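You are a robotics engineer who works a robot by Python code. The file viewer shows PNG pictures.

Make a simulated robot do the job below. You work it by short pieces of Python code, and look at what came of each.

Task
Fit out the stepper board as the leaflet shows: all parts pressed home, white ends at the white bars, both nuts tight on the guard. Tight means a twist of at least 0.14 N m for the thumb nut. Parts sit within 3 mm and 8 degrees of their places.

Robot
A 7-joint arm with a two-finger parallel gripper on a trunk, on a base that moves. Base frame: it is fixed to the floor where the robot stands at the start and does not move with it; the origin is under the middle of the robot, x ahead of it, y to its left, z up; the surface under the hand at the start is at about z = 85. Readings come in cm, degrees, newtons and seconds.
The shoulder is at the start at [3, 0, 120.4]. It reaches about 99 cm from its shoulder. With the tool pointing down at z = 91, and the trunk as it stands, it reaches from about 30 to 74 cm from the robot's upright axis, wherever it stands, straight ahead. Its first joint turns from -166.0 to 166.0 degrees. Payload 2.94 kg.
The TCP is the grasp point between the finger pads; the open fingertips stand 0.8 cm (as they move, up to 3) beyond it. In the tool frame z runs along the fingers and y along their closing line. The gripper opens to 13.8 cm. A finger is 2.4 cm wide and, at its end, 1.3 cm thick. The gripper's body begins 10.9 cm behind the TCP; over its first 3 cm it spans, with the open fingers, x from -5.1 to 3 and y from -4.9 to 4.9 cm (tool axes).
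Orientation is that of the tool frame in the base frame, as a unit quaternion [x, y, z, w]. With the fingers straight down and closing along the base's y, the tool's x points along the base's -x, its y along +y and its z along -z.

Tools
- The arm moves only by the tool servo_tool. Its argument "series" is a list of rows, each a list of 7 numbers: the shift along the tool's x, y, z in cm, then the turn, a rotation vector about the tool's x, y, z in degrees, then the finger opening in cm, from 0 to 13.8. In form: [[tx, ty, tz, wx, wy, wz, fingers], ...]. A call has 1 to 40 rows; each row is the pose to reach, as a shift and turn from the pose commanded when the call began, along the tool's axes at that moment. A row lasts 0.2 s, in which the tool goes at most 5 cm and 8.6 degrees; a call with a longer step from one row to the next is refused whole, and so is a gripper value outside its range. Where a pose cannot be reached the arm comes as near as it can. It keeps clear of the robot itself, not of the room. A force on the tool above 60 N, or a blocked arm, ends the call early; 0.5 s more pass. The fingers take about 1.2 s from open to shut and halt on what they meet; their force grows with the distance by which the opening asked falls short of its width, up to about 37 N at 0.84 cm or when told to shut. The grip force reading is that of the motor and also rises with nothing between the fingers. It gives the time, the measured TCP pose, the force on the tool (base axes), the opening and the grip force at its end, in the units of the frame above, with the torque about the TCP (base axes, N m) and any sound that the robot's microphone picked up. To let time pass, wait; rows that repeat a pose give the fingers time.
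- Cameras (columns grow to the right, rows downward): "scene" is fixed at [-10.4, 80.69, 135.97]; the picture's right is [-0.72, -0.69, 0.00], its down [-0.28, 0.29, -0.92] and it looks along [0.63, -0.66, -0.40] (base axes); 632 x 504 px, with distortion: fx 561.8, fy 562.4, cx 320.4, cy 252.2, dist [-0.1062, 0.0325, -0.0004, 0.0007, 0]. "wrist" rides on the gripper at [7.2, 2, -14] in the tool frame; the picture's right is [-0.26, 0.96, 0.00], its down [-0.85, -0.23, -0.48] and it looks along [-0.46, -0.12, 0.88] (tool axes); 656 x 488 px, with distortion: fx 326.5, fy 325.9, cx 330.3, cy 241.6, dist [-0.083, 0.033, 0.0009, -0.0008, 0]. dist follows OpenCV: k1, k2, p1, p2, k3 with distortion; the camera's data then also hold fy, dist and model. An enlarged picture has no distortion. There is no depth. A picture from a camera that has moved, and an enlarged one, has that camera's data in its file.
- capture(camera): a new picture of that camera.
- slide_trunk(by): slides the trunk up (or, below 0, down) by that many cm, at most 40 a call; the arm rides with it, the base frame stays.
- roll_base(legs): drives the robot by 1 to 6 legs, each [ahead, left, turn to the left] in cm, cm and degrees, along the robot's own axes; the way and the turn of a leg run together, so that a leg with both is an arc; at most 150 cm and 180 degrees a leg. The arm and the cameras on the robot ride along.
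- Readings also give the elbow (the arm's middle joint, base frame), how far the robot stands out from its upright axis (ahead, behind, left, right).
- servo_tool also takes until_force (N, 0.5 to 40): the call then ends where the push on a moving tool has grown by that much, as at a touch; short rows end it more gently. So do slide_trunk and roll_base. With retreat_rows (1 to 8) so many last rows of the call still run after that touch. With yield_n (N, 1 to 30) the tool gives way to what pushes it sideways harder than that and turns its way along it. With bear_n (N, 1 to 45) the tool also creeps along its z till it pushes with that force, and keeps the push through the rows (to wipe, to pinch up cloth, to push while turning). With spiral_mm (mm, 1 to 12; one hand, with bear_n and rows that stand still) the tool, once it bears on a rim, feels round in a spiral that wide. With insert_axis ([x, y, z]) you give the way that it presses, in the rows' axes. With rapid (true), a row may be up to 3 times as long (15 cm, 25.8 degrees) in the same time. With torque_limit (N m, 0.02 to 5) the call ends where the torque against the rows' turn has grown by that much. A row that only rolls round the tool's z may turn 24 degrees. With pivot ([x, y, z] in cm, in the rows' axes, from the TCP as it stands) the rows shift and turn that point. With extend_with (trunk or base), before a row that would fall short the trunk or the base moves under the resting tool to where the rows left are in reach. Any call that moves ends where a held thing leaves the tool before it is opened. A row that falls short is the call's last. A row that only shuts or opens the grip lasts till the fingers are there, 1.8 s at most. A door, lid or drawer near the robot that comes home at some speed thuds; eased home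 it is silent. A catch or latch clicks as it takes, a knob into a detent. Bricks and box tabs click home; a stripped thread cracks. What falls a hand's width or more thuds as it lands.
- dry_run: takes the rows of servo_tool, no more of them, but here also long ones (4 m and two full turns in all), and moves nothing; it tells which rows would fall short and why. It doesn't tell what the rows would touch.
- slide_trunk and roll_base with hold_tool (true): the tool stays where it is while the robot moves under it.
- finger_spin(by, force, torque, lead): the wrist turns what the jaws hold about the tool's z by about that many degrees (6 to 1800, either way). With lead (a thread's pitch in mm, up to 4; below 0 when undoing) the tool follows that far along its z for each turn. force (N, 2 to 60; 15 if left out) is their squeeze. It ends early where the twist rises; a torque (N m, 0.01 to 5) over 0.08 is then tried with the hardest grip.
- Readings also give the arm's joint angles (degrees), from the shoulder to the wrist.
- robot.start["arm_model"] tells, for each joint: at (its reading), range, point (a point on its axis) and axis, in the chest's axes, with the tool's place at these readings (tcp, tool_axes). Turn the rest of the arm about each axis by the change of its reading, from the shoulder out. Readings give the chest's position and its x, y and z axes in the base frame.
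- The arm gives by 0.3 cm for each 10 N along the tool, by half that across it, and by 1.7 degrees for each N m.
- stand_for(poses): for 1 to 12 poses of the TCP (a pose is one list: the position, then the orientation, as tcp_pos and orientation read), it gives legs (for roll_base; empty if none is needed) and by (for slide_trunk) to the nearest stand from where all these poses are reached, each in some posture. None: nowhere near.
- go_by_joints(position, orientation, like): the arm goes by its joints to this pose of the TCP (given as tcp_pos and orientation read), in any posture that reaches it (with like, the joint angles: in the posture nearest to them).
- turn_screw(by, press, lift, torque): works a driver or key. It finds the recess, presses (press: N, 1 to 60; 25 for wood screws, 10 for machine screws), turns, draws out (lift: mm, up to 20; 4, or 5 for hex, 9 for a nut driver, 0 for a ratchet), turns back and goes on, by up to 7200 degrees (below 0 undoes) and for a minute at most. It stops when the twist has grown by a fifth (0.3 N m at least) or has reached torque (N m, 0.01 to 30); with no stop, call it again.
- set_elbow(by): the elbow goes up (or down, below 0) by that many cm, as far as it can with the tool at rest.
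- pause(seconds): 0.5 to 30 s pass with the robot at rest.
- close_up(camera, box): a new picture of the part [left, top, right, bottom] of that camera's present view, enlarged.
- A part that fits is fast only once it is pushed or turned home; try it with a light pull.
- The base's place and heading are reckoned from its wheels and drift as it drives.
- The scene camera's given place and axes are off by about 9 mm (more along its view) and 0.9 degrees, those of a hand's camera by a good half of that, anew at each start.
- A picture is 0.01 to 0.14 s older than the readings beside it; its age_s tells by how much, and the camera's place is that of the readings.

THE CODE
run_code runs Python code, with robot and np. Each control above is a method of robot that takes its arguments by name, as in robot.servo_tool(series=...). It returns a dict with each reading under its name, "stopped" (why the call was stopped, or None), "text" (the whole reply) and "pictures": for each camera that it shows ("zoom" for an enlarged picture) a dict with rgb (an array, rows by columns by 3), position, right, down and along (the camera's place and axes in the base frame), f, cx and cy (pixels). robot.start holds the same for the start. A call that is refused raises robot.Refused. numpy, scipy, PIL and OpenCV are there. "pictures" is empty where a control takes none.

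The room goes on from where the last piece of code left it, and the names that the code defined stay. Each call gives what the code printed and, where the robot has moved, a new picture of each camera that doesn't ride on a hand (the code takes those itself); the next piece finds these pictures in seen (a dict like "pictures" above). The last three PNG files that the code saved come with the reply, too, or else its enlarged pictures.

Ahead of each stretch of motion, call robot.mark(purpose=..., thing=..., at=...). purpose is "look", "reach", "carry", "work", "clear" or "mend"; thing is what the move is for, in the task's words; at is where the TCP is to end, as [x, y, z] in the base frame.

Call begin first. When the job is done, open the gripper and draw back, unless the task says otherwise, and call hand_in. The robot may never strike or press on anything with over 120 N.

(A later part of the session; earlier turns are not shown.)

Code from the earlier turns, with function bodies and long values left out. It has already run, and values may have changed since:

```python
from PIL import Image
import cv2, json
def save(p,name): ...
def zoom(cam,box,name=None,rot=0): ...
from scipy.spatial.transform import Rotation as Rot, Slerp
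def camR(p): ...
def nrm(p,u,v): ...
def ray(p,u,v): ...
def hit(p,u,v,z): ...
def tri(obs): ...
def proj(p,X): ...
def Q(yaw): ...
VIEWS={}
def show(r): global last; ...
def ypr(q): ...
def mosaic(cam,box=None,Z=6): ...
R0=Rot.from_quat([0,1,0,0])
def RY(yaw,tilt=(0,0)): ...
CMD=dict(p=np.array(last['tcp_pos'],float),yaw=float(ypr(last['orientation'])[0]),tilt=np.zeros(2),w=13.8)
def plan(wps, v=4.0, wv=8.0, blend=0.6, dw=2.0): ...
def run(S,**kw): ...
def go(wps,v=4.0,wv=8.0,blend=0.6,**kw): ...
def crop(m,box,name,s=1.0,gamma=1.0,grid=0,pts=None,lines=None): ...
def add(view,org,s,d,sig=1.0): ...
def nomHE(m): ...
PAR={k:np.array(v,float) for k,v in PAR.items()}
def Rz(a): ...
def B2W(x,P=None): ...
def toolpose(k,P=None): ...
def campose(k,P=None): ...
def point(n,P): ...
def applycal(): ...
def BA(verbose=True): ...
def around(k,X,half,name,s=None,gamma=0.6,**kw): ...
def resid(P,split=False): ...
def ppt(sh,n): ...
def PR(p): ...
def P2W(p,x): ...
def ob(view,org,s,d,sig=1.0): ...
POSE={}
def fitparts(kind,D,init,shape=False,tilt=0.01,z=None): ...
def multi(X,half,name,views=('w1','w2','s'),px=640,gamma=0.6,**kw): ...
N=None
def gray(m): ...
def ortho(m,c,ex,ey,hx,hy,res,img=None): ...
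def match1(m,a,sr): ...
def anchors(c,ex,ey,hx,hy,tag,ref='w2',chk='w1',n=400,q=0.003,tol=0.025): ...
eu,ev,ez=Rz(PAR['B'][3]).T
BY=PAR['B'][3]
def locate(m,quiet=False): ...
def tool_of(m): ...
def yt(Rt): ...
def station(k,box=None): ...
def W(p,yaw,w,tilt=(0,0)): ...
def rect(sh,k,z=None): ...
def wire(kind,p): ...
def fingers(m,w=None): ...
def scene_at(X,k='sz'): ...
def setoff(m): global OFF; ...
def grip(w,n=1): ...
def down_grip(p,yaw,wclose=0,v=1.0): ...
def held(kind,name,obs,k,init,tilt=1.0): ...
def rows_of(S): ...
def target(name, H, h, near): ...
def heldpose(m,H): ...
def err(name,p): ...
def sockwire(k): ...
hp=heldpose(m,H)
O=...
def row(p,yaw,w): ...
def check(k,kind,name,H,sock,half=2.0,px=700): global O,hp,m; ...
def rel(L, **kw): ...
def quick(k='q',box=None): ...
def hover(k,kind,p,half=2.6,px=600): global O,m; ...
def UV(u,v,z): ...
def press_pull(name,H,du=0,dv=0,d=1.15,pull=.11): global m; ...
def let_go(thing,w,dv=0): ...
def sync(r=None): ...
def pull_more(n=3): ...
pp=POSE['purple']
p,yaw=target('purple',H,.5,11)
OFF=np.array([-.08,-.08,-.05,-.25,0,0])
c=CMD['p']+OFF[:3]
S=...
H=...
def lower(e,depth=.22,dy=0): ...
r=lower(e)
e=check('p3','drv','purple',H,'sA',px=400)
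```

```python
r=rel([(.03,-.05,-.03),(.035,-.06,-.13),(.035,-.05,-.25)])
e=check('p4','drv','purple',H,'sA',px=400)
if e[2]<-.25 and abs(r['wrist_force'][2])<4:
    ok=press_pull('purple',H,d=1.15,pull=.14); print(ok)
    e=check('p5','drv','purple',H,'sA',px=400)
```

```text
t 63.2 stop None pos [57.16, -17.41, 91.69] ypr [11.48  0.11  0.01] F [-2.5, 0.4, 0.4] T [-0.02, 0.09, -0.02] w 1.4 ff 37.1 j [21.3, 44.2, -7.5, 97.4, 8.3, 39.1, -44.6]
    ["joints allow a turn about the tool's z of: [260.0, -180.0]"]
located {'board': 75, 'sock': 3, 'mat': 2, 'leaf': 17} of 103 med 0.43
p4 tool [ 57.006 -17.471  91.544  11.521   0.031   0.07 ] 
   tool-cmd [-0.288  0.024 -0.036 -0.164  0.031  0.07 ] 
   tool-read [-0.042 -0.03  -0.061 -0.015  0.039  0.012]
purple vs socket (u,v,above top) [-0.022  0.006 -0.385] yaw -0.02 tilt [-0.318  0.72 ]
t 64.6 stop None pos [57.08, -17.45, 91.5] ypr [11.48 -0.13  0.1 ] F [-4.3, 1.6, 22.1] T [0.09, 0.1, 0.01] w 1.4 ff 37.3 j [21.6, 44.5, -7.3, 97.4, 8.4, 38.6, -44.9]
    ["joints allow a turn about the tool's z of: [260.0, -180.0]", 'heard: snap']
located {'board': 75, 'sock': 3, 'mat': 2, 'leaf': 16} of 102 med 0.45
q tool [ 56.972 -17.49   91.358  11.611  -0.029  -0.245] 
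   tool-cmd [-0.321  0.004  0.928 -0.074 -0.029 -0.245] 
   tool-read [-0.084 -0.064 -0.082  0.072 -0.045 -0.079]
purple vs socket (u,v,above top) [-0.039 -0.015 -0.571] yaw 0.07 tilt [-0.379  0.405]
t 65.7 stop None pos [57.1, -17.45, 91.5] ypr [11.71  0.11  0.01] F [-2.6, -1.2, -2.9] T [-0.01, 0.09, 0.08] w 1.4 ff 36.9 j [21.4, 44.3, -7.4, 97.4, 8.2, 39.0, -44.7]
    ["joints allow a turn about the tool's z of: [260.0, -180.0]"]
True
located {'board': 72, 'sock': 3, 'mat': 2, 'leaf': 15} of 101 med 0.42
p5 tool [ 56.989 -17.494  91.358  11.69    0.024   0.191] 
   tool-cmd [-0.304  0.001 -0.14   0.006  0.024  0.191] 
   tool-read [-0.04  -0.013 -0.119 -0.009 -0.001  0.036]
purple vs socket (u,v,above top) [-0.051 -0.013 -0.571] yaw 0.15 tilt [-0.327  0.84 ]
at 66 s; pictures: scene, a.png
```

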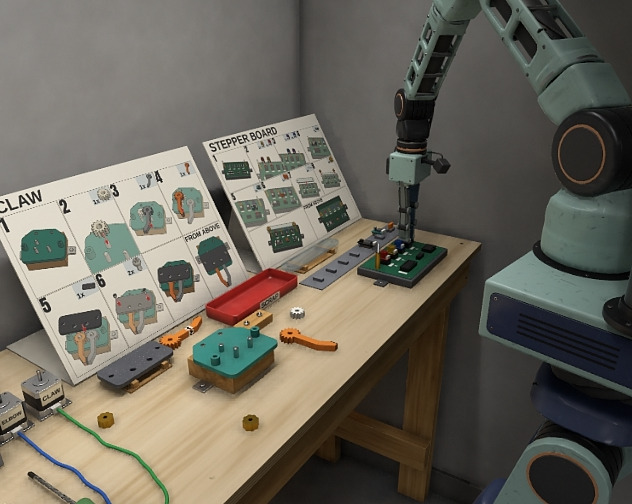

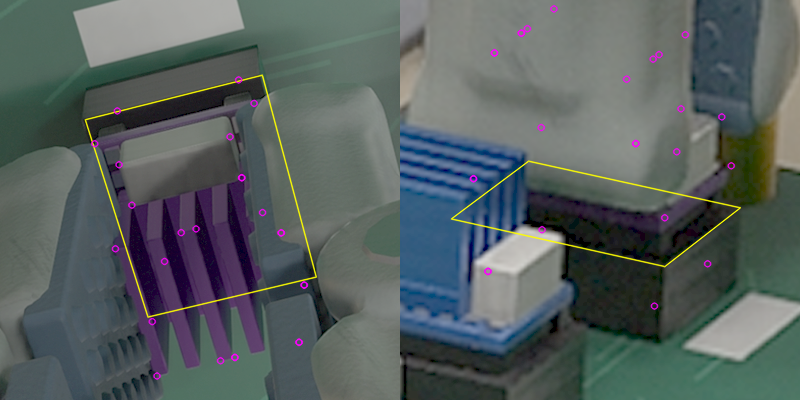

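```python
robot.mark(purpose='clear',thing='purple driver',at=[57,-17.5,95])
r=rel([(-.03,0,-.1),(-.03,.06,-.1,1.72),(-.03,.09,-.1,1.75)]); assert 'heard' not in r['text']
pn=POSE['nano']; OFF=np.array([-.25,0,-.08,-.12,0,0]); c=CMD['p']+OFF[:3]
gn=P2W(pn,[.08,0,0])
robot.mark(purpose='reach',thing='black module',at=[float(x) for x in gn+[0,0,3.6]])
r=go([W(c+[0,0,3.3],11.4,1.75),W(c+eu*3.5+[0,0,3.4],11.4,1.75),W([gn[0],gn[1],93.6],11.4,1.75),W(gn+[0,0,4.55],11.4,1.75)],v=1.8)
hover('n1','nano',pn,px=650)
```

```text
t 66.6 stop None pos [57.01, -17.29, 91.5] ypr [11.71  0.11  0.01] F [-0.5, 0.5, 0.1] T [0.02, -0.03, 0.02] w 1.67 ff 0.1 j [21.4, 44.2, -7.4, 97.5, 8.2, 39.0, -44.6]
    ["joints allow a turn about the tool's z of: [260.0, -180.0]"]
t 69.2 stop None pos [65.57, -14.29, 90.41] ypr [11.36  0.11  0.01] F [-0.3, 0.3, -0.4] T [0.0, 0.02, 0.05] w 1.67 ff 0.0 j [15.9, 53.3, -7.1, 80.7, 7.8, 46.5, -36.7]
    ["joints allow a turn about the tool's z of: [240.0, -170.0]"]
located {'board': 23, 'mat': 5, 'leaf': 17} of 51 med 0.25
n1 tool [ 65.542 -14.349  90.271  11.279  -0.03    0.071] 
   tool-cmd [-0.229 -0.037 -0.033 -0.241 -0.03   0.071] 
   tool-read [ 0.032 -0.096 -0.01  -0.14  -0.004 -0.016]
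tool - part (u,v,z) [-0.067 -0.04   4.597]
at 69 s; pictures: scene, a.png
```

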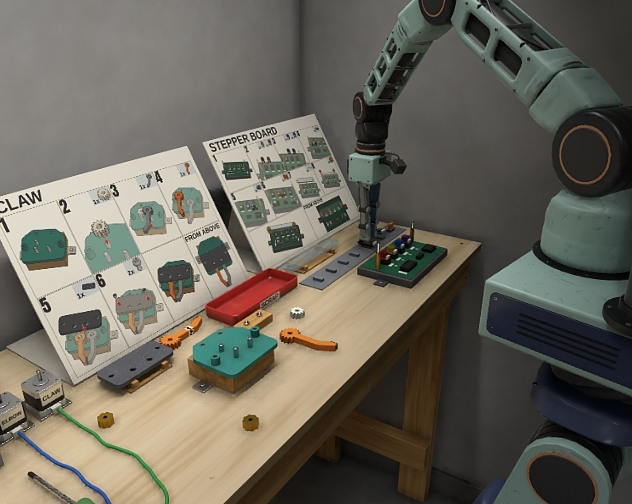

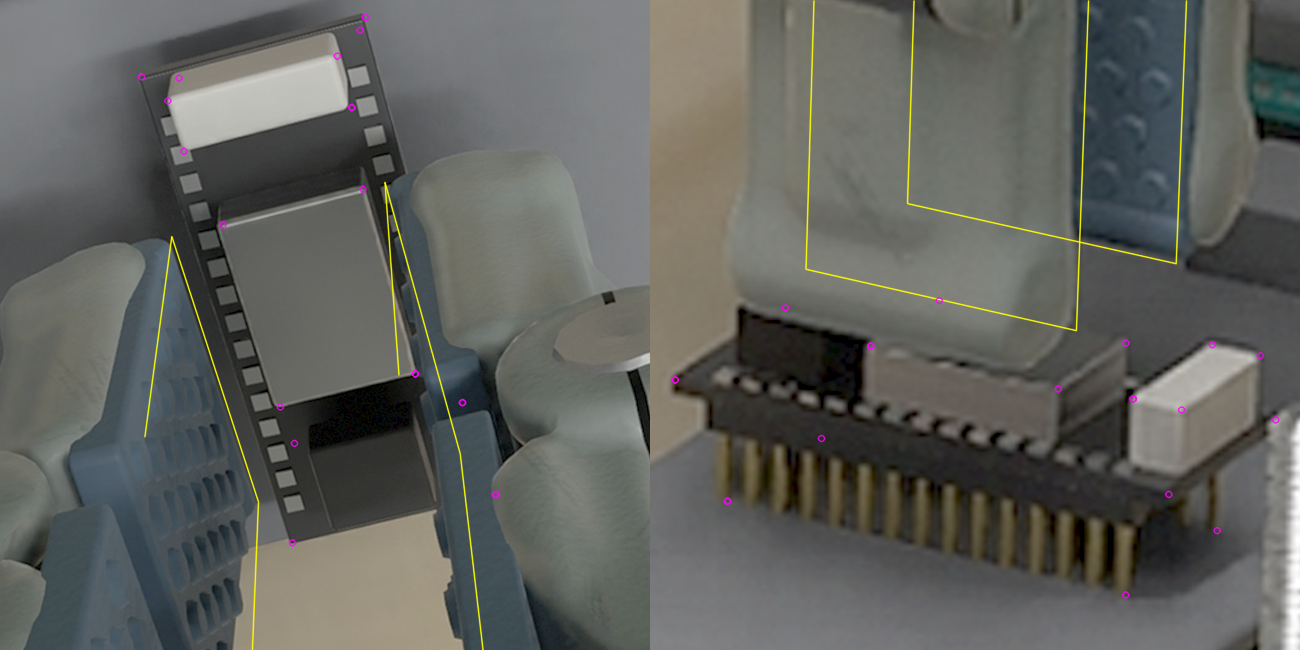

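```python
r=rel([(0,.025,-z) for z in (.3,.55,.7,.82,.92,1.0,1.07)],until_force=2.5)
hover('n2','nano',pn,px=600,half=2.0)
```

```text
t 70.8 stop None pos [65.63, -14.17, 89.41] ypr [11.36  0.    0.  ] F [0.1, -0.2, 0.5] T [-0.03, -0.04, -0.01] w 1.67 ff 0.1 j [16.0, 54.5, -6.9, 80.3, 7.9, 45.7, -36.8]
    ["joints allow a turn about the tool's z of: [240.0, -170.0]"]
located {'board': 19, 'mat': 5, 'leaf': 16} of 45 med 0.26
n2 tool [ 65.598 -14.375  89.256  11.283  -0.028   0.051] 
   tool-cmd [-0.168 -0.087  0.022 -0.237 -0.028  0.051] 
   tool-read [-0.046 -0.179 -0.141 -0.086 -0.024  0.061]
tool - part (u,v,z) [-0.017 -0.076  3.582]
at 71 s; pictures: scene, a.png
```

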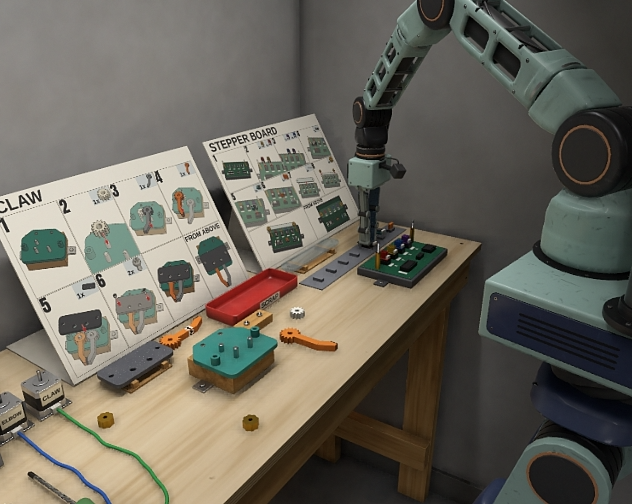

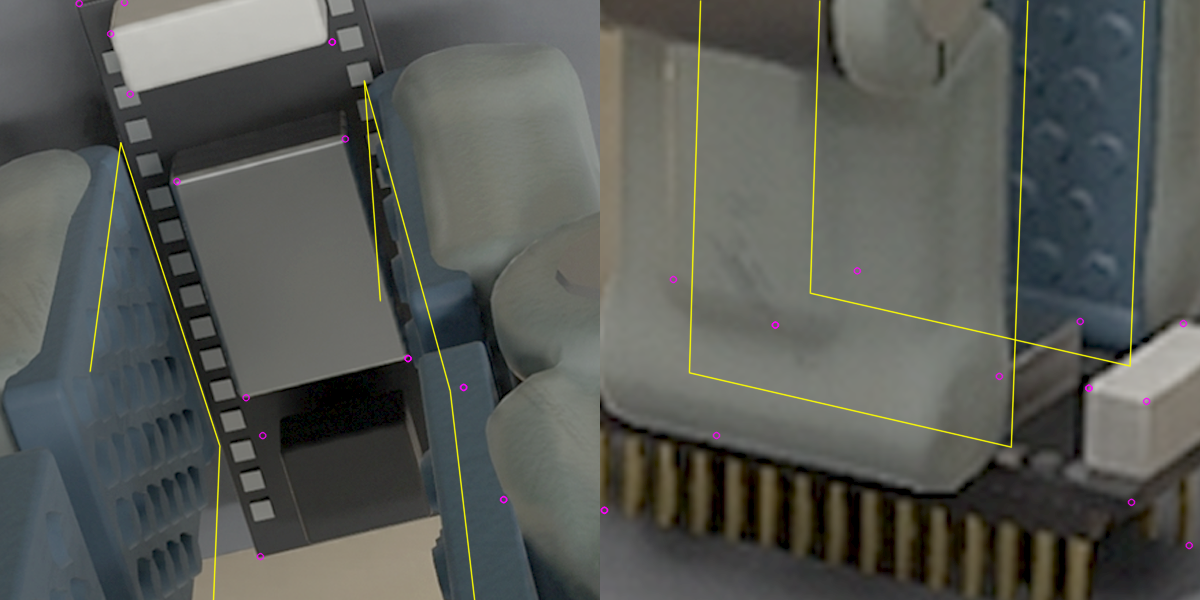

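```python
r=rel([(-.03,.05,-.09),(-.03,.05,-.09,0)])
hover('n3','nano',pn,px=800,half=2.6)
```

```text
t 71.7 stop None pos [65.61, -14.18, 89.13] ypr [11.36  0.    0.  ] F [-0.4, -0.1, 1.5] T [-0.04, -0.02, -0.01] w 1.61 ff 37.4 j [15.8, 54.6, -6.9, 80.4, 7.9, 45.5, -36.6]
    ["joints allow a turn about the tool's z of: [240.0, -170.0]"]
located {'board': 19, 'mat': 6, 'leaf': 16} of 45 med 0.25
n3 tool [ 65.612 -14.236  89.12   11.301  -0.088   0.012] 
   tool-cmd [-0.115  0.009 -0.024 -0.219 -0.088  0.012] 
   tool-read [ 0.017 -0.104  0.01  -0.065 -0.062  0.047]
tool - part (u,v,z) [0.024 0.057 3.446]
at 72 s; pictures: scene, a.png
```

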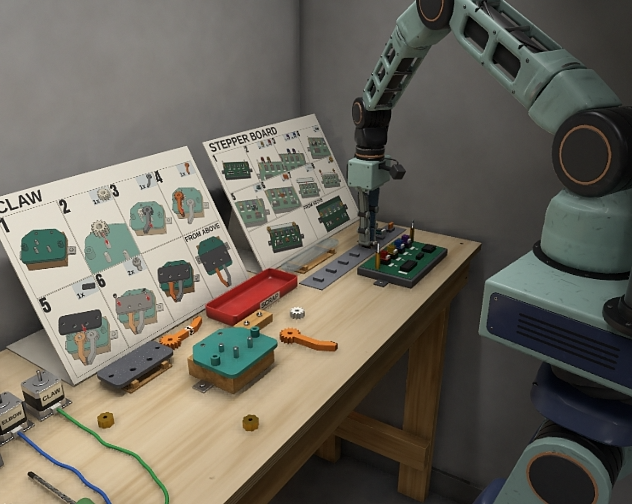

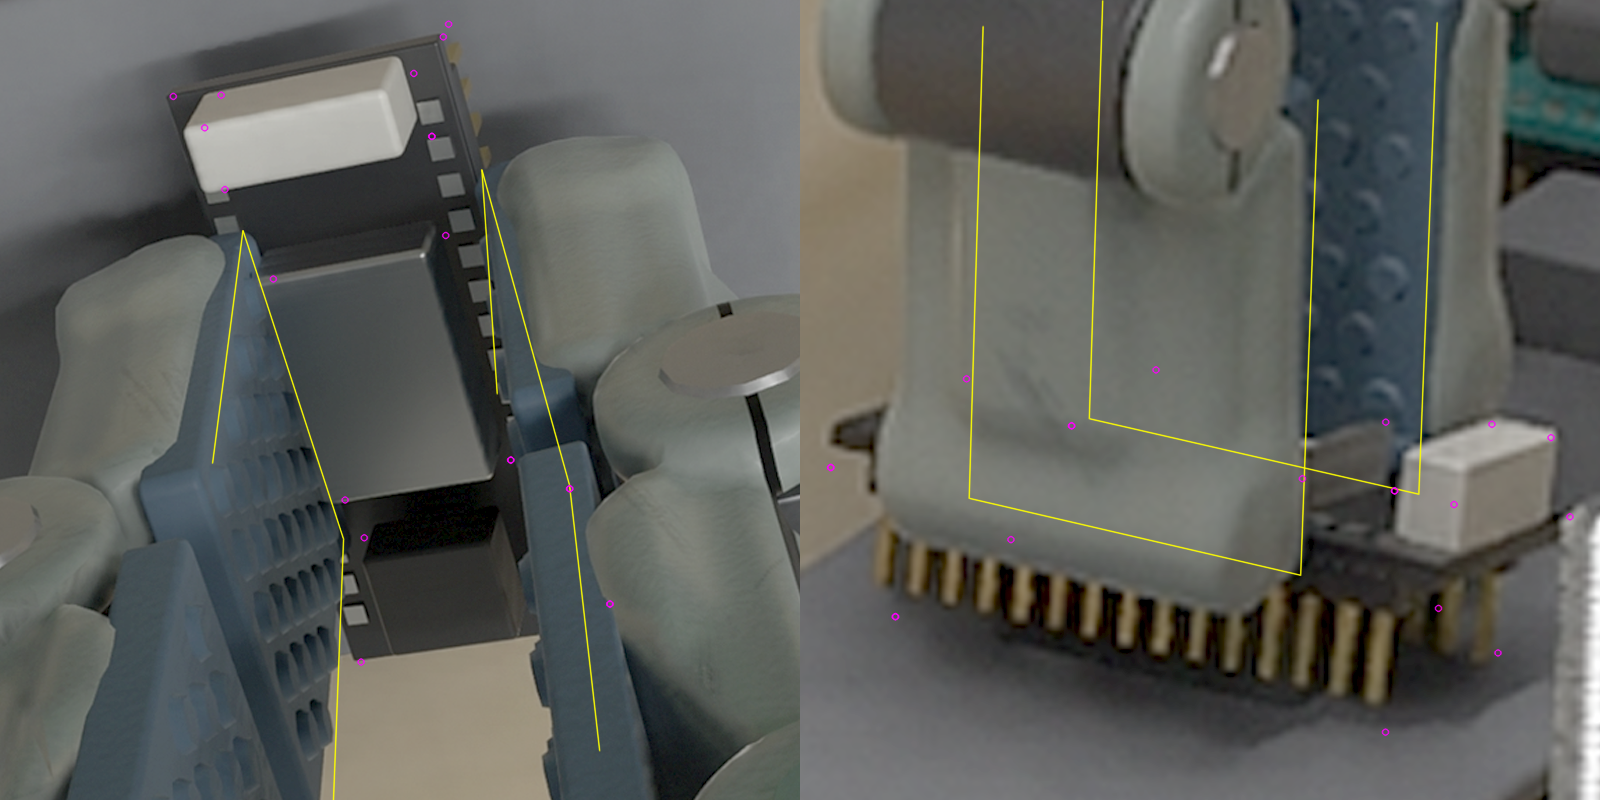

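```python
fitparts('nano',{'tmp':ob(*O['n3'],dict(pcb=[N,(356,660),(167,97),(438,41)],wh=[(404,157),(203,196),(183,131),(385,89)],can=[(492,477),N,N,(424,251)]),1.5)+ob(*O['sz'],dict(pin=[(884,586),N,(1483,660),(1375,702)],pcb=[(830,432)]))},{'tmp':pn},tilt=30)
robot.mark(purpose='mend',thing='black module',at=[65.55,-14.3,89.26])
r=rel([(0,0,0,2.0),(-.04,-.02,.13,2.0)])
hover('n4','nano',pn,px=700,half=2.6)
```

```text
rms 0.56 max 1.26
tmp [ 65.598 -14.186  85.766 191.646   9.237   1.617] +- [0.015 0.014 0.022 0.17  0.505 0.307]
t 72.7 stop None pos [65.59, -14.13, 89.38] ypr [11.36  0.01 -0.11] F [-0.6, 0.7, 0.2] T [-0.05, -0.01, -0.01] w 1.92 ff 0.3 j [15.8, 54.4, -6.9, 80.6, 7.9, 45.5, -36.6]
    ["joints allow a turn about the tool's z of: [240.0, -170.0]"]
located {'board': 19, 'mat': 5, 'leaf': 16} of 44 med 0.23
n4 tool [ 65.589 -14.212  89.179  11.298  -0.083   0.008] 
   tool-cmd [-0.103  0.06  -0.095 -0.222 -0.083  0.008] 
   tool-read [ 0.025 -0.141 -0.159 -0.141 -0.003 -0.003]
tool - part (u,v,z) [0.006 0.085 3.505]
at 73 s; pictures: scene, a.png
```

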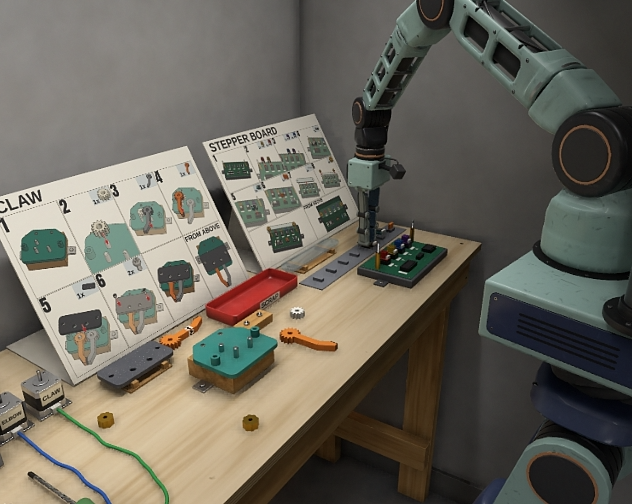

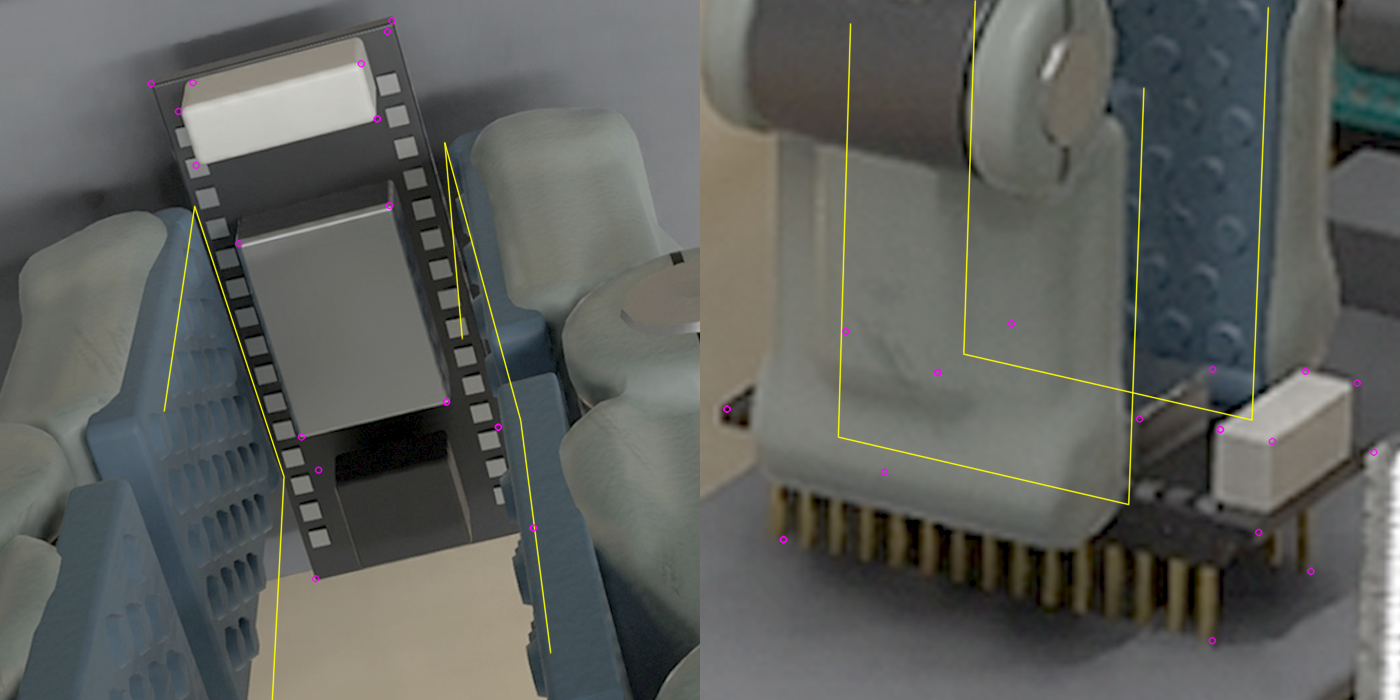

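```python
r=rel([(-.03,-.05,.05),(-.03,-.05,.05,0)])
hover('n5','nano',pn,px=700,half=2.6)
```

```text
t 73.6 stop None pos [65.43, -14.15, 89.27] ypr [11.36  0.    0.  ] F [-0.1, -0.5, -0.5] T [0.0, -0.02, -0.01] w 1.21 ff 36.7 j [15.9, 54.4, -6.9, 80.7, 7.8, 45.4, -36.7]
    ["joints allow a turn about the tool's z of: [240.0, -170.0]"]
located {'board': 20, 'mat': 4, 'leaf': 16} of 45 med 0.24
n5 tool [ 65.497 -14.283  89.192  11.291  -0.098   0.007] 
   tool-cmd [-0.175  0.045 -0.132 -0.229 -0.098  0.007] 
   tool-read [ 0.012 -0.12  -0.023 -0.081 -0.063 -0.   ]
tool - part (u,v,z) [-0.098  0.034  3.518]
at 74 s; pictures: scene, a.png
```

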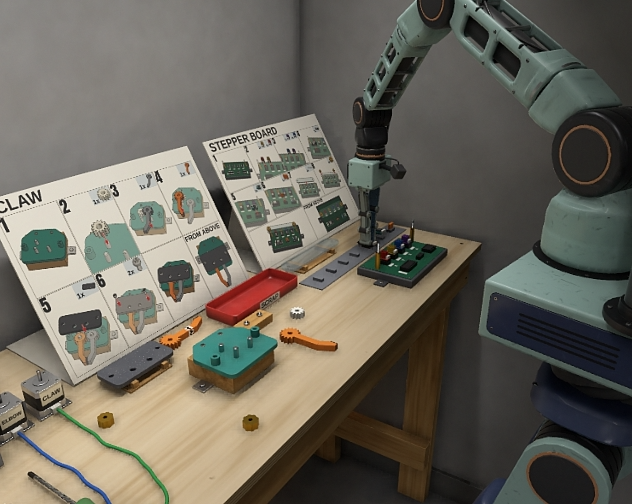

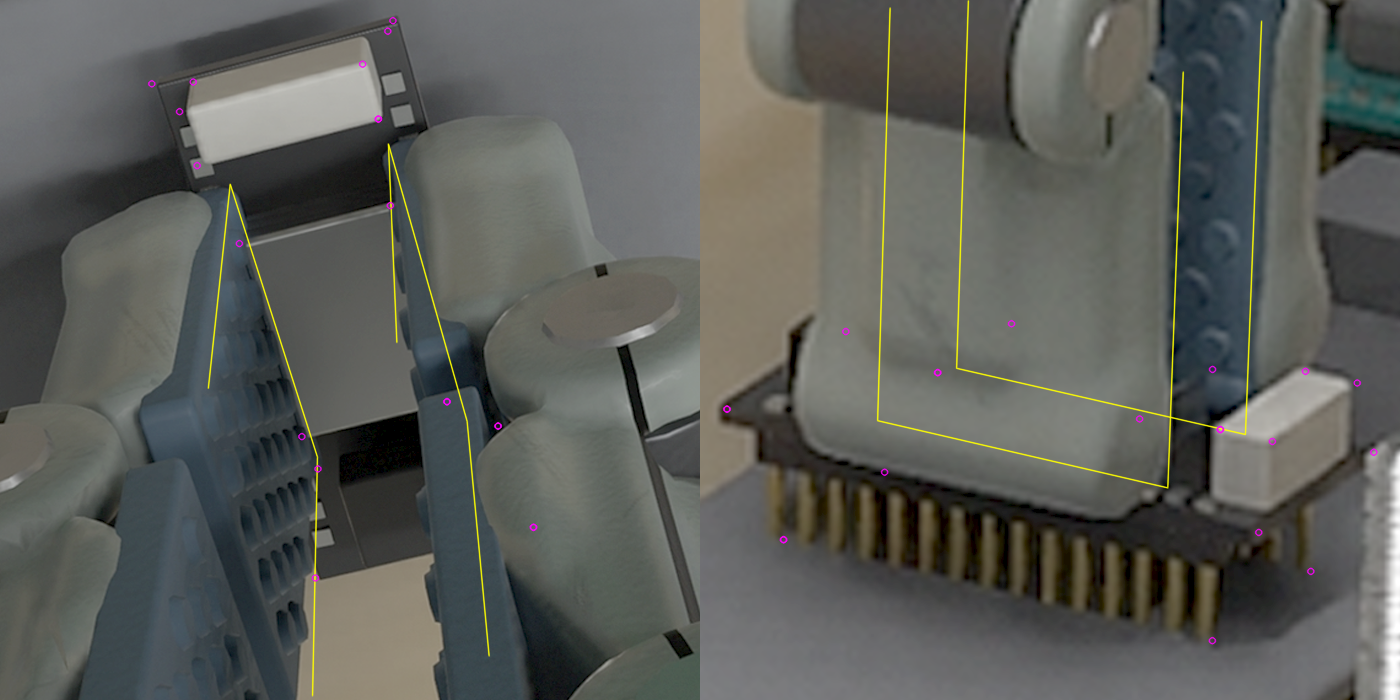

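```python
H=held('nano','nano',ob(*O['n5'],dict(pcb=[N,N,(158,87),(398,22)],wh=[(384,117),(204,166),(186,114),(369,64)]),1.5)+ob(*O['sz'],dict(pin=[(778,537),N,(1305,568),(1208,638)],pcb=[(722,410)])),'n5',pn)
p,yaw=target('nano',H,.5,-78); print(p,yaw)
robot.mark(purpose='carry',thing='black module',at=[float(x) for x in p-[0,0,.5]])
OFF=np.array([-.2,0,-.08,-.2,0,0]); c=CMD['p']+OFF[:3]
r=go([W(c+[0,0,3],11.3,0),W(c+[-.5,0,5.8],3,0),W([p[0],p[1],95.1],yaw,0),W(p,yaw,0)],v=1.7,wv=8)
e=check('n6','nano','nano',H,'sN',half=2.8,px=800)
```

```text
rms 0.39 max 0.94
nano_h [ 65.608 -14.238  85.702 191.919  -0.284  -0.279] +- [0.022 0.028 0.024 0.451 0.647 0.473]
in tool [-0.119  0.028  3.489] [-179.372    0.241    0.241]
[49.71  -8.41  92.106] -79.19333255478267
t 77.7 stop None pos [49.73, -8.36, 92.24] ypr [-79.04  -0.15  -0.18] F [-0.3, 0.2, -0.6] T [-0.01, 0.02, -0.02] w 1.21 ff 36.8 j [-2.8, 35.9, -27.3, 119.6, 30.5, 31.5, 32.5]
    ["joints allow a turn about the tool's z of: [170.0, -290.0]"]
located {'board': 41, 'sock': 3, 'mat': 7} of 54 med 0.47
n6 tool [ 49.645  -8.513  92.219 -79.012  -0.074   0.357] 
   tool-cmd [-0.265 -0.103  0.033 -0.019 -0.074  0.357] 
   tool-read [-0.036 -0.141 -0.064 -0.026  0.062  0.164]
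nano vs socket (u,v,above top) [-0.106 -0.088  0.613] yaw 0.18 tilt [-0.359  0.544]
at 78 s; pictures: scene, a.png
```

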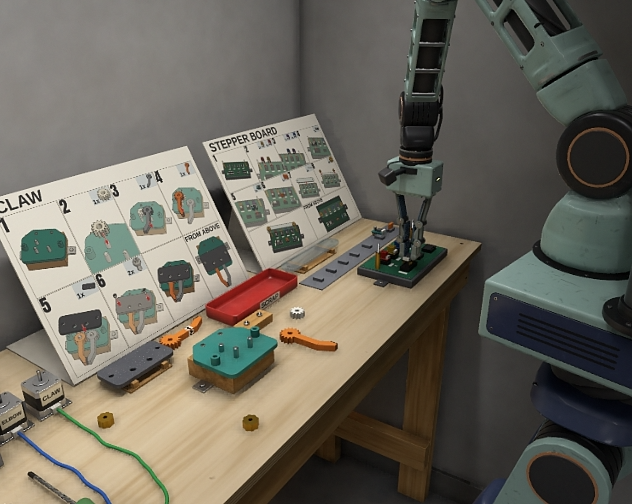

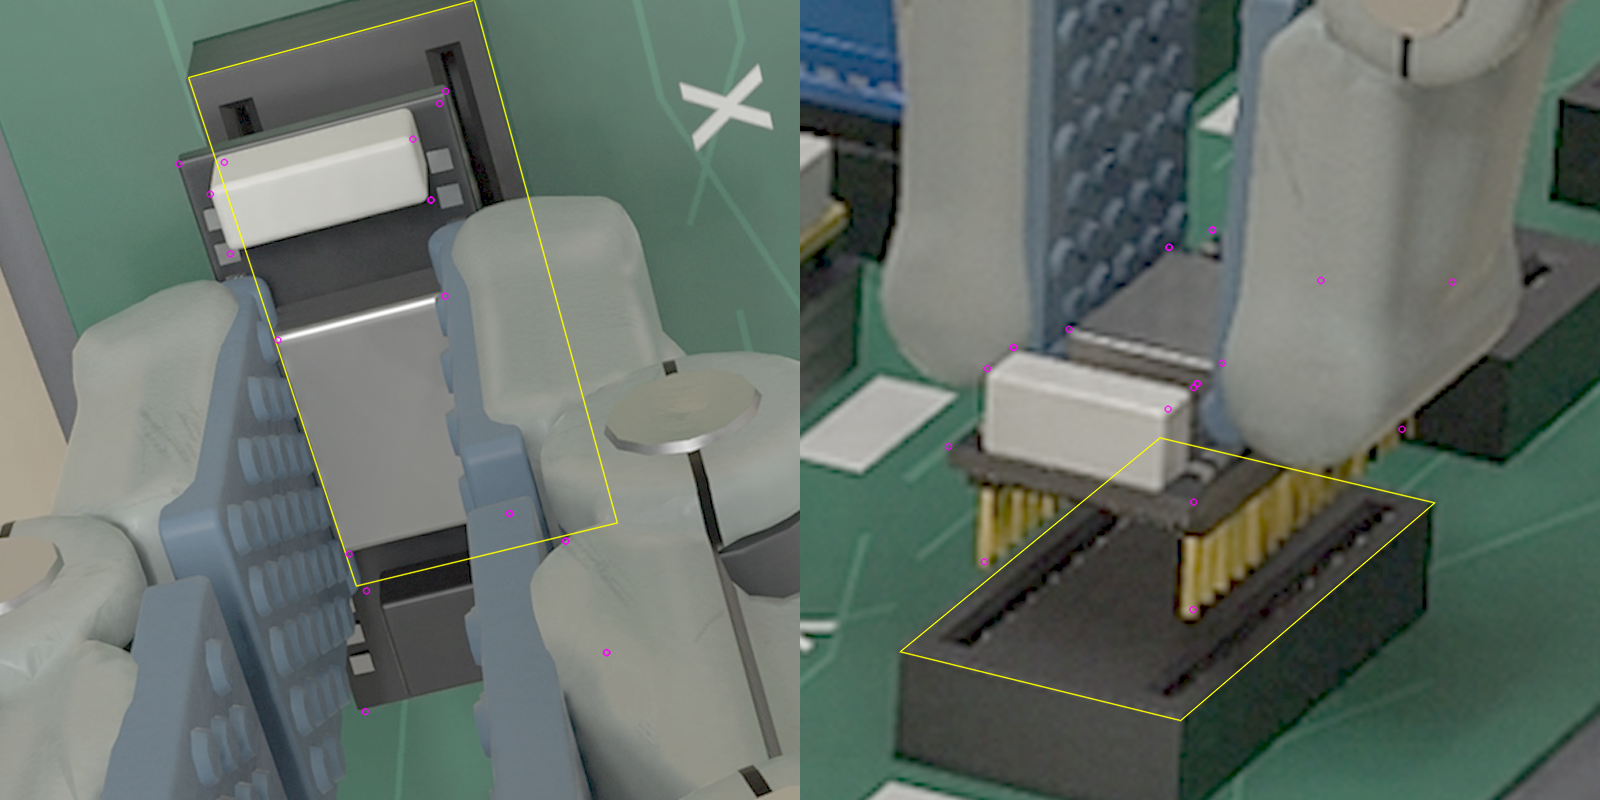

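```python
H=held('nano','nano',ob(*O['n6'],dict(pcb=[N,(358,710),(178,163),(447,93)],wh=[(431,197),(229,253),(211,194),(414,137)],can=[N,(346,552),(277,340)]),1.5)+ob(*O['sz'],dict(pin=[N,N,(1191,616),(986,564)],pcb=[N,N,(1194,505),(950,450)])),'n6',hp)
e=err('nano',POSE['nano_h']); dy=-((POSE['nano_h'][3]-BY-90+180)%360-180)
robot.mark(purpose='work',thing='black module',at=[float(x) for x in p-[0,0,1.1]])
r=lower(e+[.02,.06,0],dy=dy,depth=.25)
e=check('n7','nano','nano',H,'sN',half=2.8,px=500)
```

```text
rms 0.54 max 1.42
nano_h [ 49.648  -8.642  88.694 101.079  -0.327   0.879] +- [0.013 0.013 0.02  0.168 0.306 0.498]
in tool [-0.127  0.001  3.525] [-179.909    0.148    0.561]
nano vs socket (u,v,above top) [-0.133 -0.096  0.578] yaw -0.36 tilt [-0.327  0.879]
t 79.2 stop None pos [49.72, -8.32, 91.56] ypr [-79.13  -0.15  -0.18] F [-2.2, -1.3, 6.3] T [-0.06, 0.04, -0.01] w 1.21 ff 37.1 j [-2.5, 36.9, -26.6, 119.4, 31.1, 30.5, 32.3]
    ["joints allow a turn about the tool's z of: [170.0, -290.0]"]
located {'board': 40, 'sock': 3, 'mat': 7} of 53 med 0.53
n7 tool [ 49.749  -8.443  91.554 -79.054  -0.293   0.247] 
   tool-cmd [-0.264 -0.09   0.196 -0.417 -0.293  0.247] 
   tool-read [ 0.047 -0.179  0.014  0.025 -0.025  0.086]
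nano vs socket (u,v,above top) [-0.013 -0.062 -0.087] yaw -0.4 tilt [-0.546  0.769]
at 79 s; pictures: scene, a.png
```

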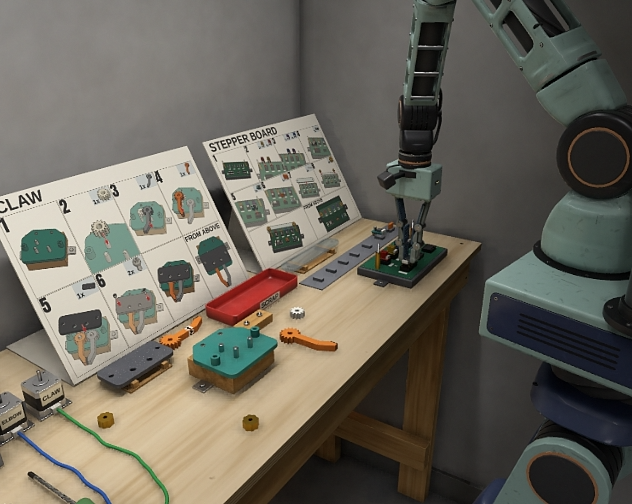

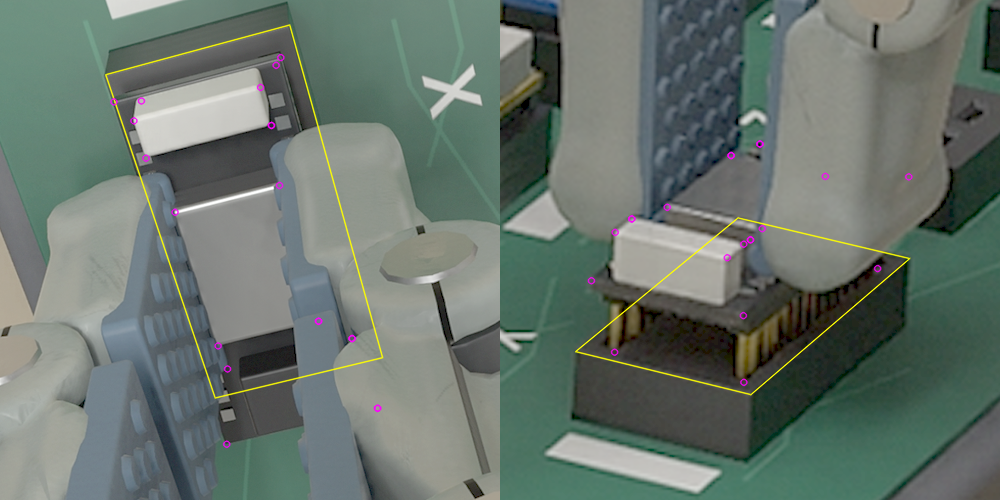

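```python
r=rel([(-.02,.04,.1,0,.2),(-.04,.08,.06,0,.4),(-.04,.08,-.03,0,.4),(-.04,.07,-.1,0,.4)])
e=check('n8','nano','nano',H,'sN',half=2.8,px=500)
```

```text
t 80.0 stop None pos [49.69, -8.32, 91.55] ypr [-78.56  -0.27   0.22] F [-0.8, -1.7, 5.4] T [-0.07, 0.03, -0.01] w 1.21 ff 36.4 j [-2.0, 36.6, -26.1, 119.8, 31.4, 29.9, 31.4]
    ["joints allow a turn about the tool's z of: [170.0, -290.0]"]
located {'board': 39, 'sock': 3, 'mat': 7} of 49 med 0.47
n8 tool [ 49.721  -8.428  91.513 -78.643  -0.177  -0.124] 
   tool-cmd [-0.24  -0.136  0.256 -0.406 -0.177 -0.124] 
   tool-read [ 0.056 -0.146 -0.084 -0.076  0.072  0.138]
nano vs socket (u,v,above top) [-0.013 -0.039 -0.127] yaw 0.01 tilt [-0.434  0.396]
at 80 s; pictures: scene, a.png
```

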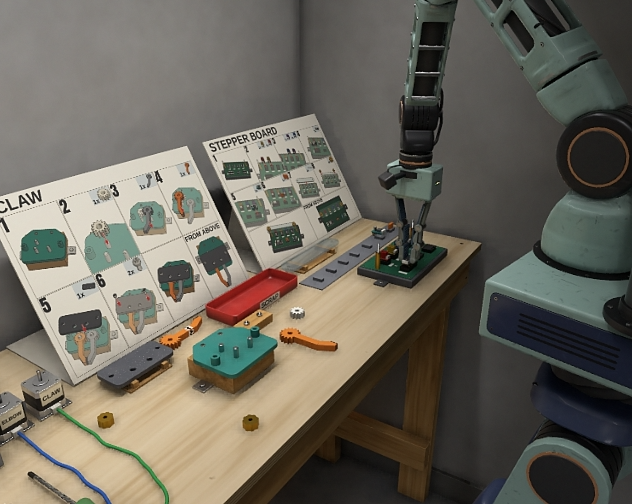

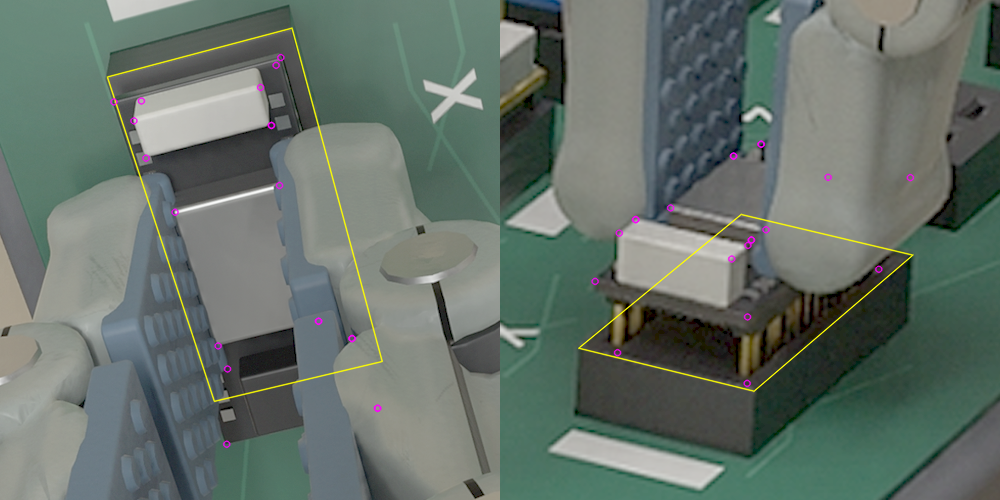

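```python
O=multi(hp[:3]+ev*1.5+[0,0,.6],1.5,'a.png',views=('n8','sz'),px=800,gamma=.4,pts=np.vstack(wire('nano',hp)+[sockwire('sN')[0][0]]))
im=ortho(VIEWS['w2'],B2W([*PAR['sN'][:2],.84]),ev,eu,480,240,.005,VIEWS['w2']['rgb']); im=((im/255.)**.5*255).astype(np.uint8)
for a in(-1,1):
    for b in (-1,1): cv2.circle(im,(int(480+a*1.778/.005),int(240+b*.762/.005)),6,(255,0,255),1)
Image.fromarray(im).save('b.png')
```

```text
at 80 s; pictures: a.png, b.png
```

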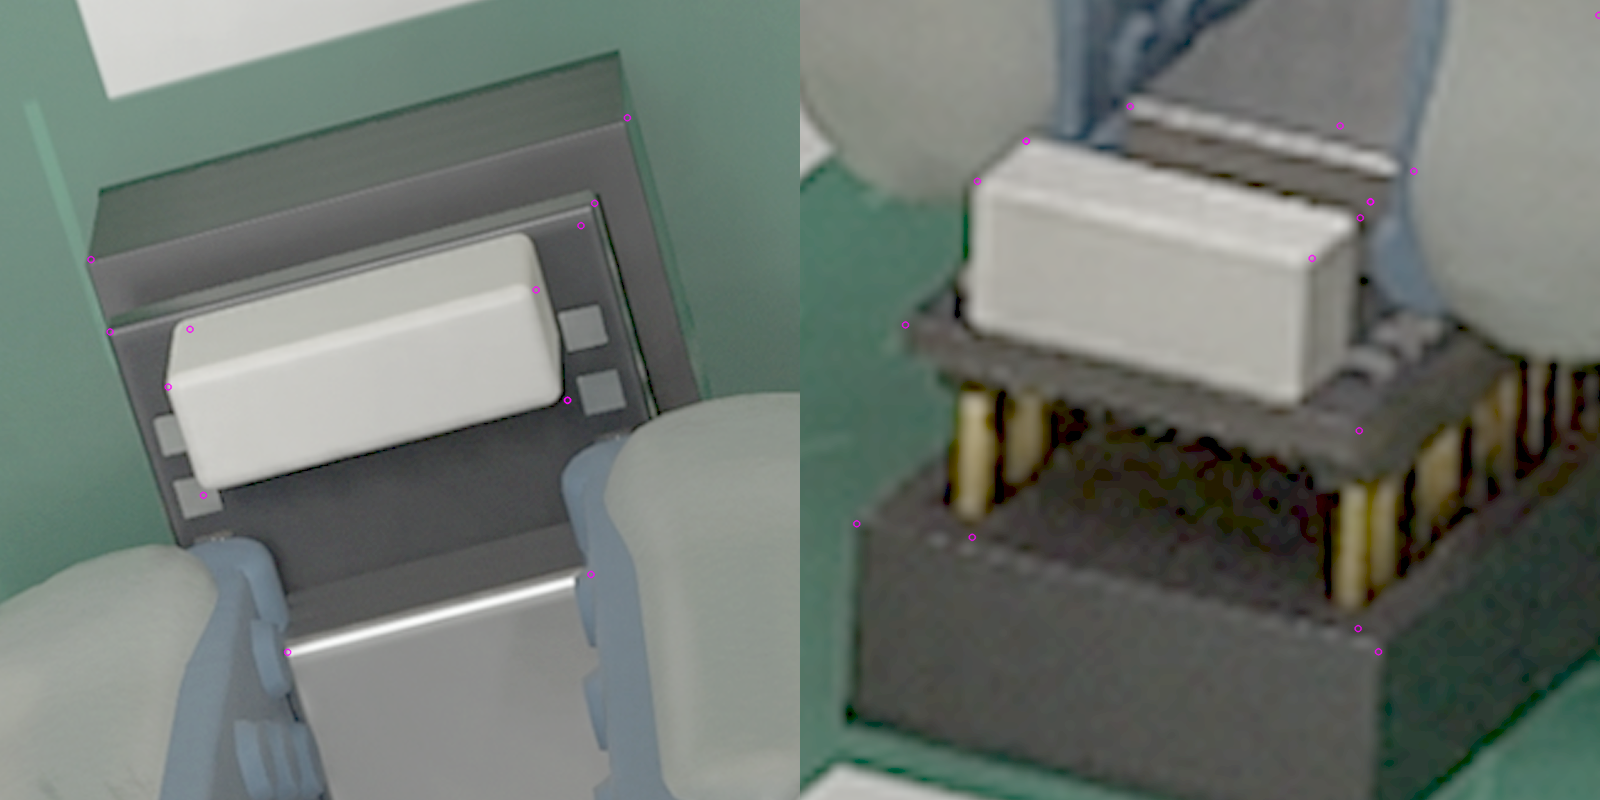

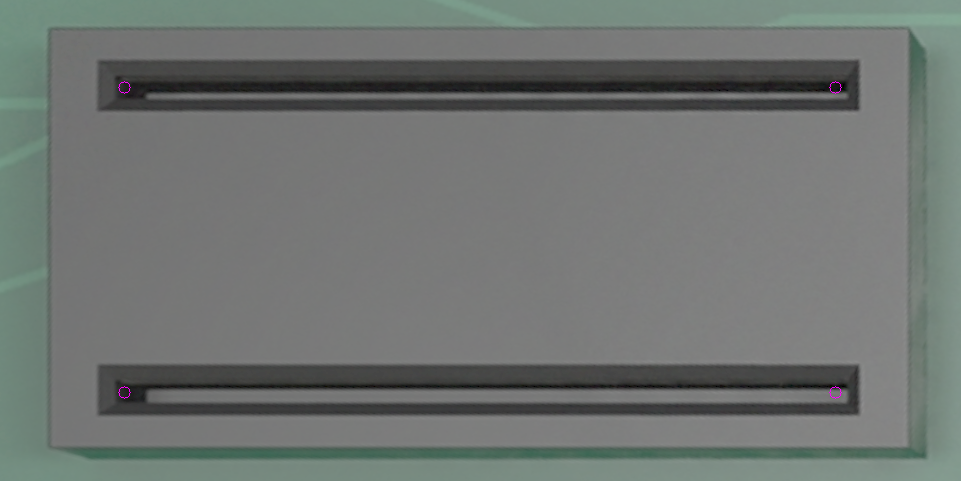

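```python
r=rel([(-.02,0,.14),(-.05,0,.18),(-.05,0,.05),(-.05,0,-.08),(-.05,0,-.08),(-.05,0,-.08)])
e=check('n9','nano','nano',H,'sN',half=2.8,px=400)
```

```text
t 81.3 stop None pos [49.84, -8.27, 91.58] ypr [-78.56  -0.12   0.4 ] F [0.0, -0.4, 6.1] T [-0.04, -0.05, -0.02] w 1.21 ff 36.8 j [-1.6, 36.5, -25.8, 119.9, 31.6, 29.7, 31.1]
    ['mean force: [0.43, -0.61, 6.05]', "joints allow a turn about the tool's z of: [170.0, -290.0]"]
located {'board': 38, 'sock': 3, 'mat': 7} of 48 med 0.49
n9 tool [ 49.705  -8.416  91.439 -78.629  -0.044  -0.294] 
   tool-cmd [-0.206 -0.114  0.261 -0.392 -0.044 -0.294] 
   tool-read [-0.077 -0.204 -0.085 -0.065  0.017  0.111]
nano vs socket (u,v,above top) [-0.014 -0.018 -0.202] yaw 0.03 tilt [-0.3    0.227]
at 81 s; pictures: scene, a.png
```

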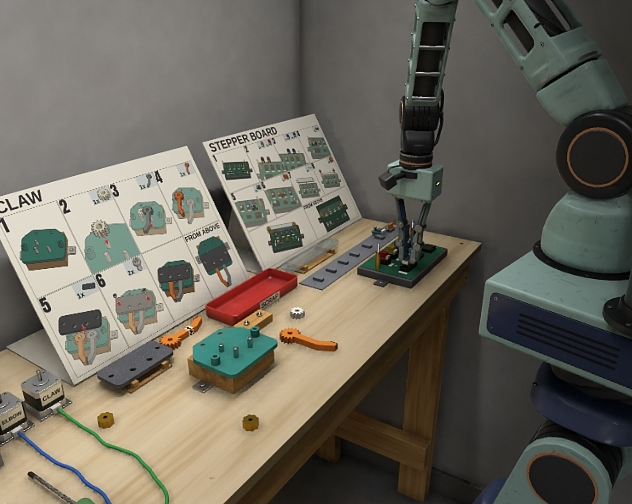

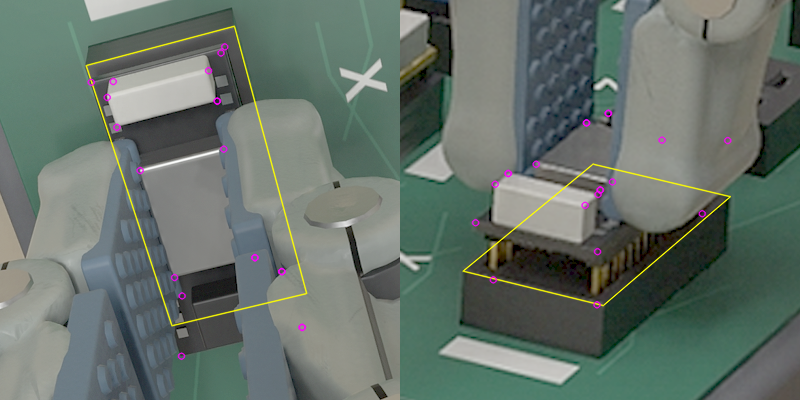

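```python
ok=press_pull('nano',H,d=1.05,pull=.1); print(ok)
e=check('n10','nano','nano',H,'sN',half=2.8,px=400)
```

```text
t 82.7 stop None pos [49.93, -8.32, 91.15] ypr [-78.55  -0.03   0.32] F [-3.6, -1.2, 26.1] T [0.04, 0.12, 0.0] w 1.21 ff 36.2 j [-1.1, 37.4, -25.3, 119.5, 32.0, 29.5, 30.8]
    ["joints allow a turn about the tool's z of: [170.0, -290.0]", 'heard: snap']
located {'board': 39, 'sock': 3, 'mat': 7} of 49 med 0.51
q tool [ 49.707  -8.384  91.036 -78.625   0.052  -0.23 ] 
   tool-cmd [-0.204 -0.082  0.908 -0.388  0.052 -0.23 ] 
   tool-read [-0.047 -0.19  -0.035 -0.062  0.022  0.098]
nano vs socket (u,v,above top) [-0.008  0.019 -0.605] yaw 0.03 tilt [-0.205  0.29 ]
t 83.8 stop None pos [49.93, -8.32, 91.15] ypr [-78.55  -0.03   0.32] F [0.5, -0.2, -0.7] T [-0.04, -0.06, -0.06] w 1.21 ff 36.5 j [-1.2, 37.0, -25.4, 119.9, 31.9, 29.4, 30.8]
    ["joints allow a turn about the tool's z of: [170.0, -290.0]"]
False
located {'board': 39, 'sock': 4, 'mat': 7} of 51 med 0.5
n10 tool [ 49.708  -8.385  91.047 -78.6     0.087  -0.177] 
   tool-cmd [-0.204 -0.083 -0.09  -0.363  0.087 -0.177] 
   tool-read [-0.049 -0.188 -0.029 -0.05   0.046  0.11 ]
nano vs socket (u,v,above top) [-0.011  0.021 -0.594] yaw 0.06 tilt [-0.17   0.343]
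at 84 s; pictures: scene, a.png
```

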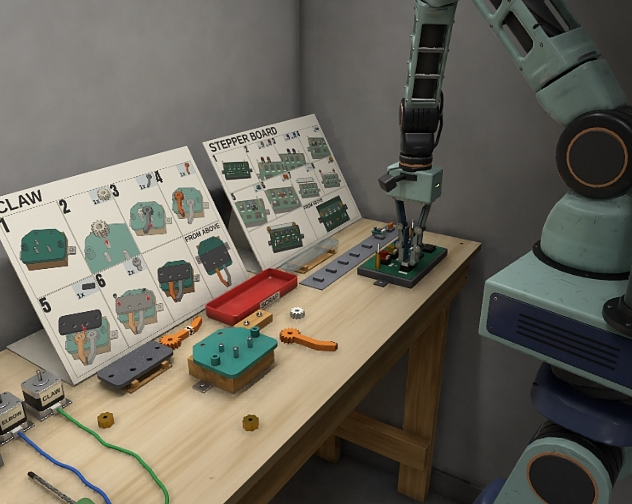

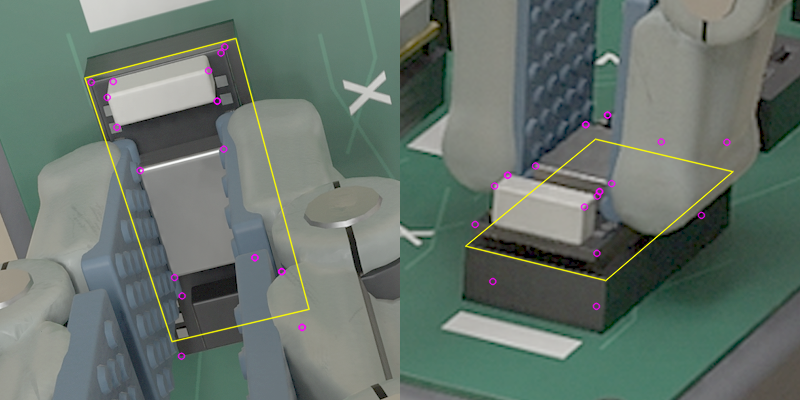

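```python
assert pull_more()
let_go('black module',1.8)
pt_=POSE['teal']; OFF=np.array([-.17,0,-.07,-.25,0,0]); c=CMD['p']+OFF[:3]
gt=P2W(pt_,[-.3,0,0])
robot.mark(purpose='reach',thing='teal module',at=[float(x) for x in gt+[0,0,3.6]])
r=go([W(c+[0,0,3.6],-78.5,1.8),W(UV(4,-1,94.8),-40,1.9),W([gt[0],gt[1],94],11,1.9),W(gt+[0,0,4.9],11,1.9)],v=2.0)
hover('t1','teal',pt_,px=700,half=2.4)
```

```text
t 84.3 stop None pos [49.93, -8.31, 91.16] ypr [-78.55  -0.03   0.32] F [1.6, -1.2, -3.8] T [-0.03, -0.08, -0.02] w 1.21 ff 36.8 j [-1.3, 36.9, -25.4, 120.0, 31.9, 29.3, 30.8]
    ["joints allow a turn about the tool's z of: [170.0, -290.0]"]
t 85.2 stop None pos [49.82, -8.08, 91.08] ypr [-78.55  -0.03   0.32] F [0.2, 0.2, -0.1] T [0.0, 0.03, 0.0] w 1.79 ff 0.0 j [-1.3, 36.9, -25.3, 120.2, 31.9, 29.2, 30.8]
    ["joints allow a turn about the tool's z of: [170.0, -290.0]"]
t 89.2 stop None pos [68.84, -21.99, 90.55] ypr [11.14  0.23  0.02] F [-0.3, 0.4, 0.0] T [0.0, 0.01, 0.03] w 1.79 ff 0.1 j [21.8, 62.7, -8.1, 60.8, 8.4, 57.2, -41.2]
    ["joints allow a turn about the tool's z of: [230.0, -150.0]"]
located {'board': 6, 'leaf': 14} of 22 med 0.19
t1 tool [ 68.855 -22.188  90.481  10.742  -0.14    0.043] 
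   tool-cmd [-0.167 -0.076 -0.077 -0.508 -0.14   0.043] 
   tool-read [-0.027 -0.162 -0.019 -0.468 -0.129 -0.108]
tool - part (u,v,z) [ 0.288 -0.077  4.893]
at 89 s; pictures: scene, a.png
```

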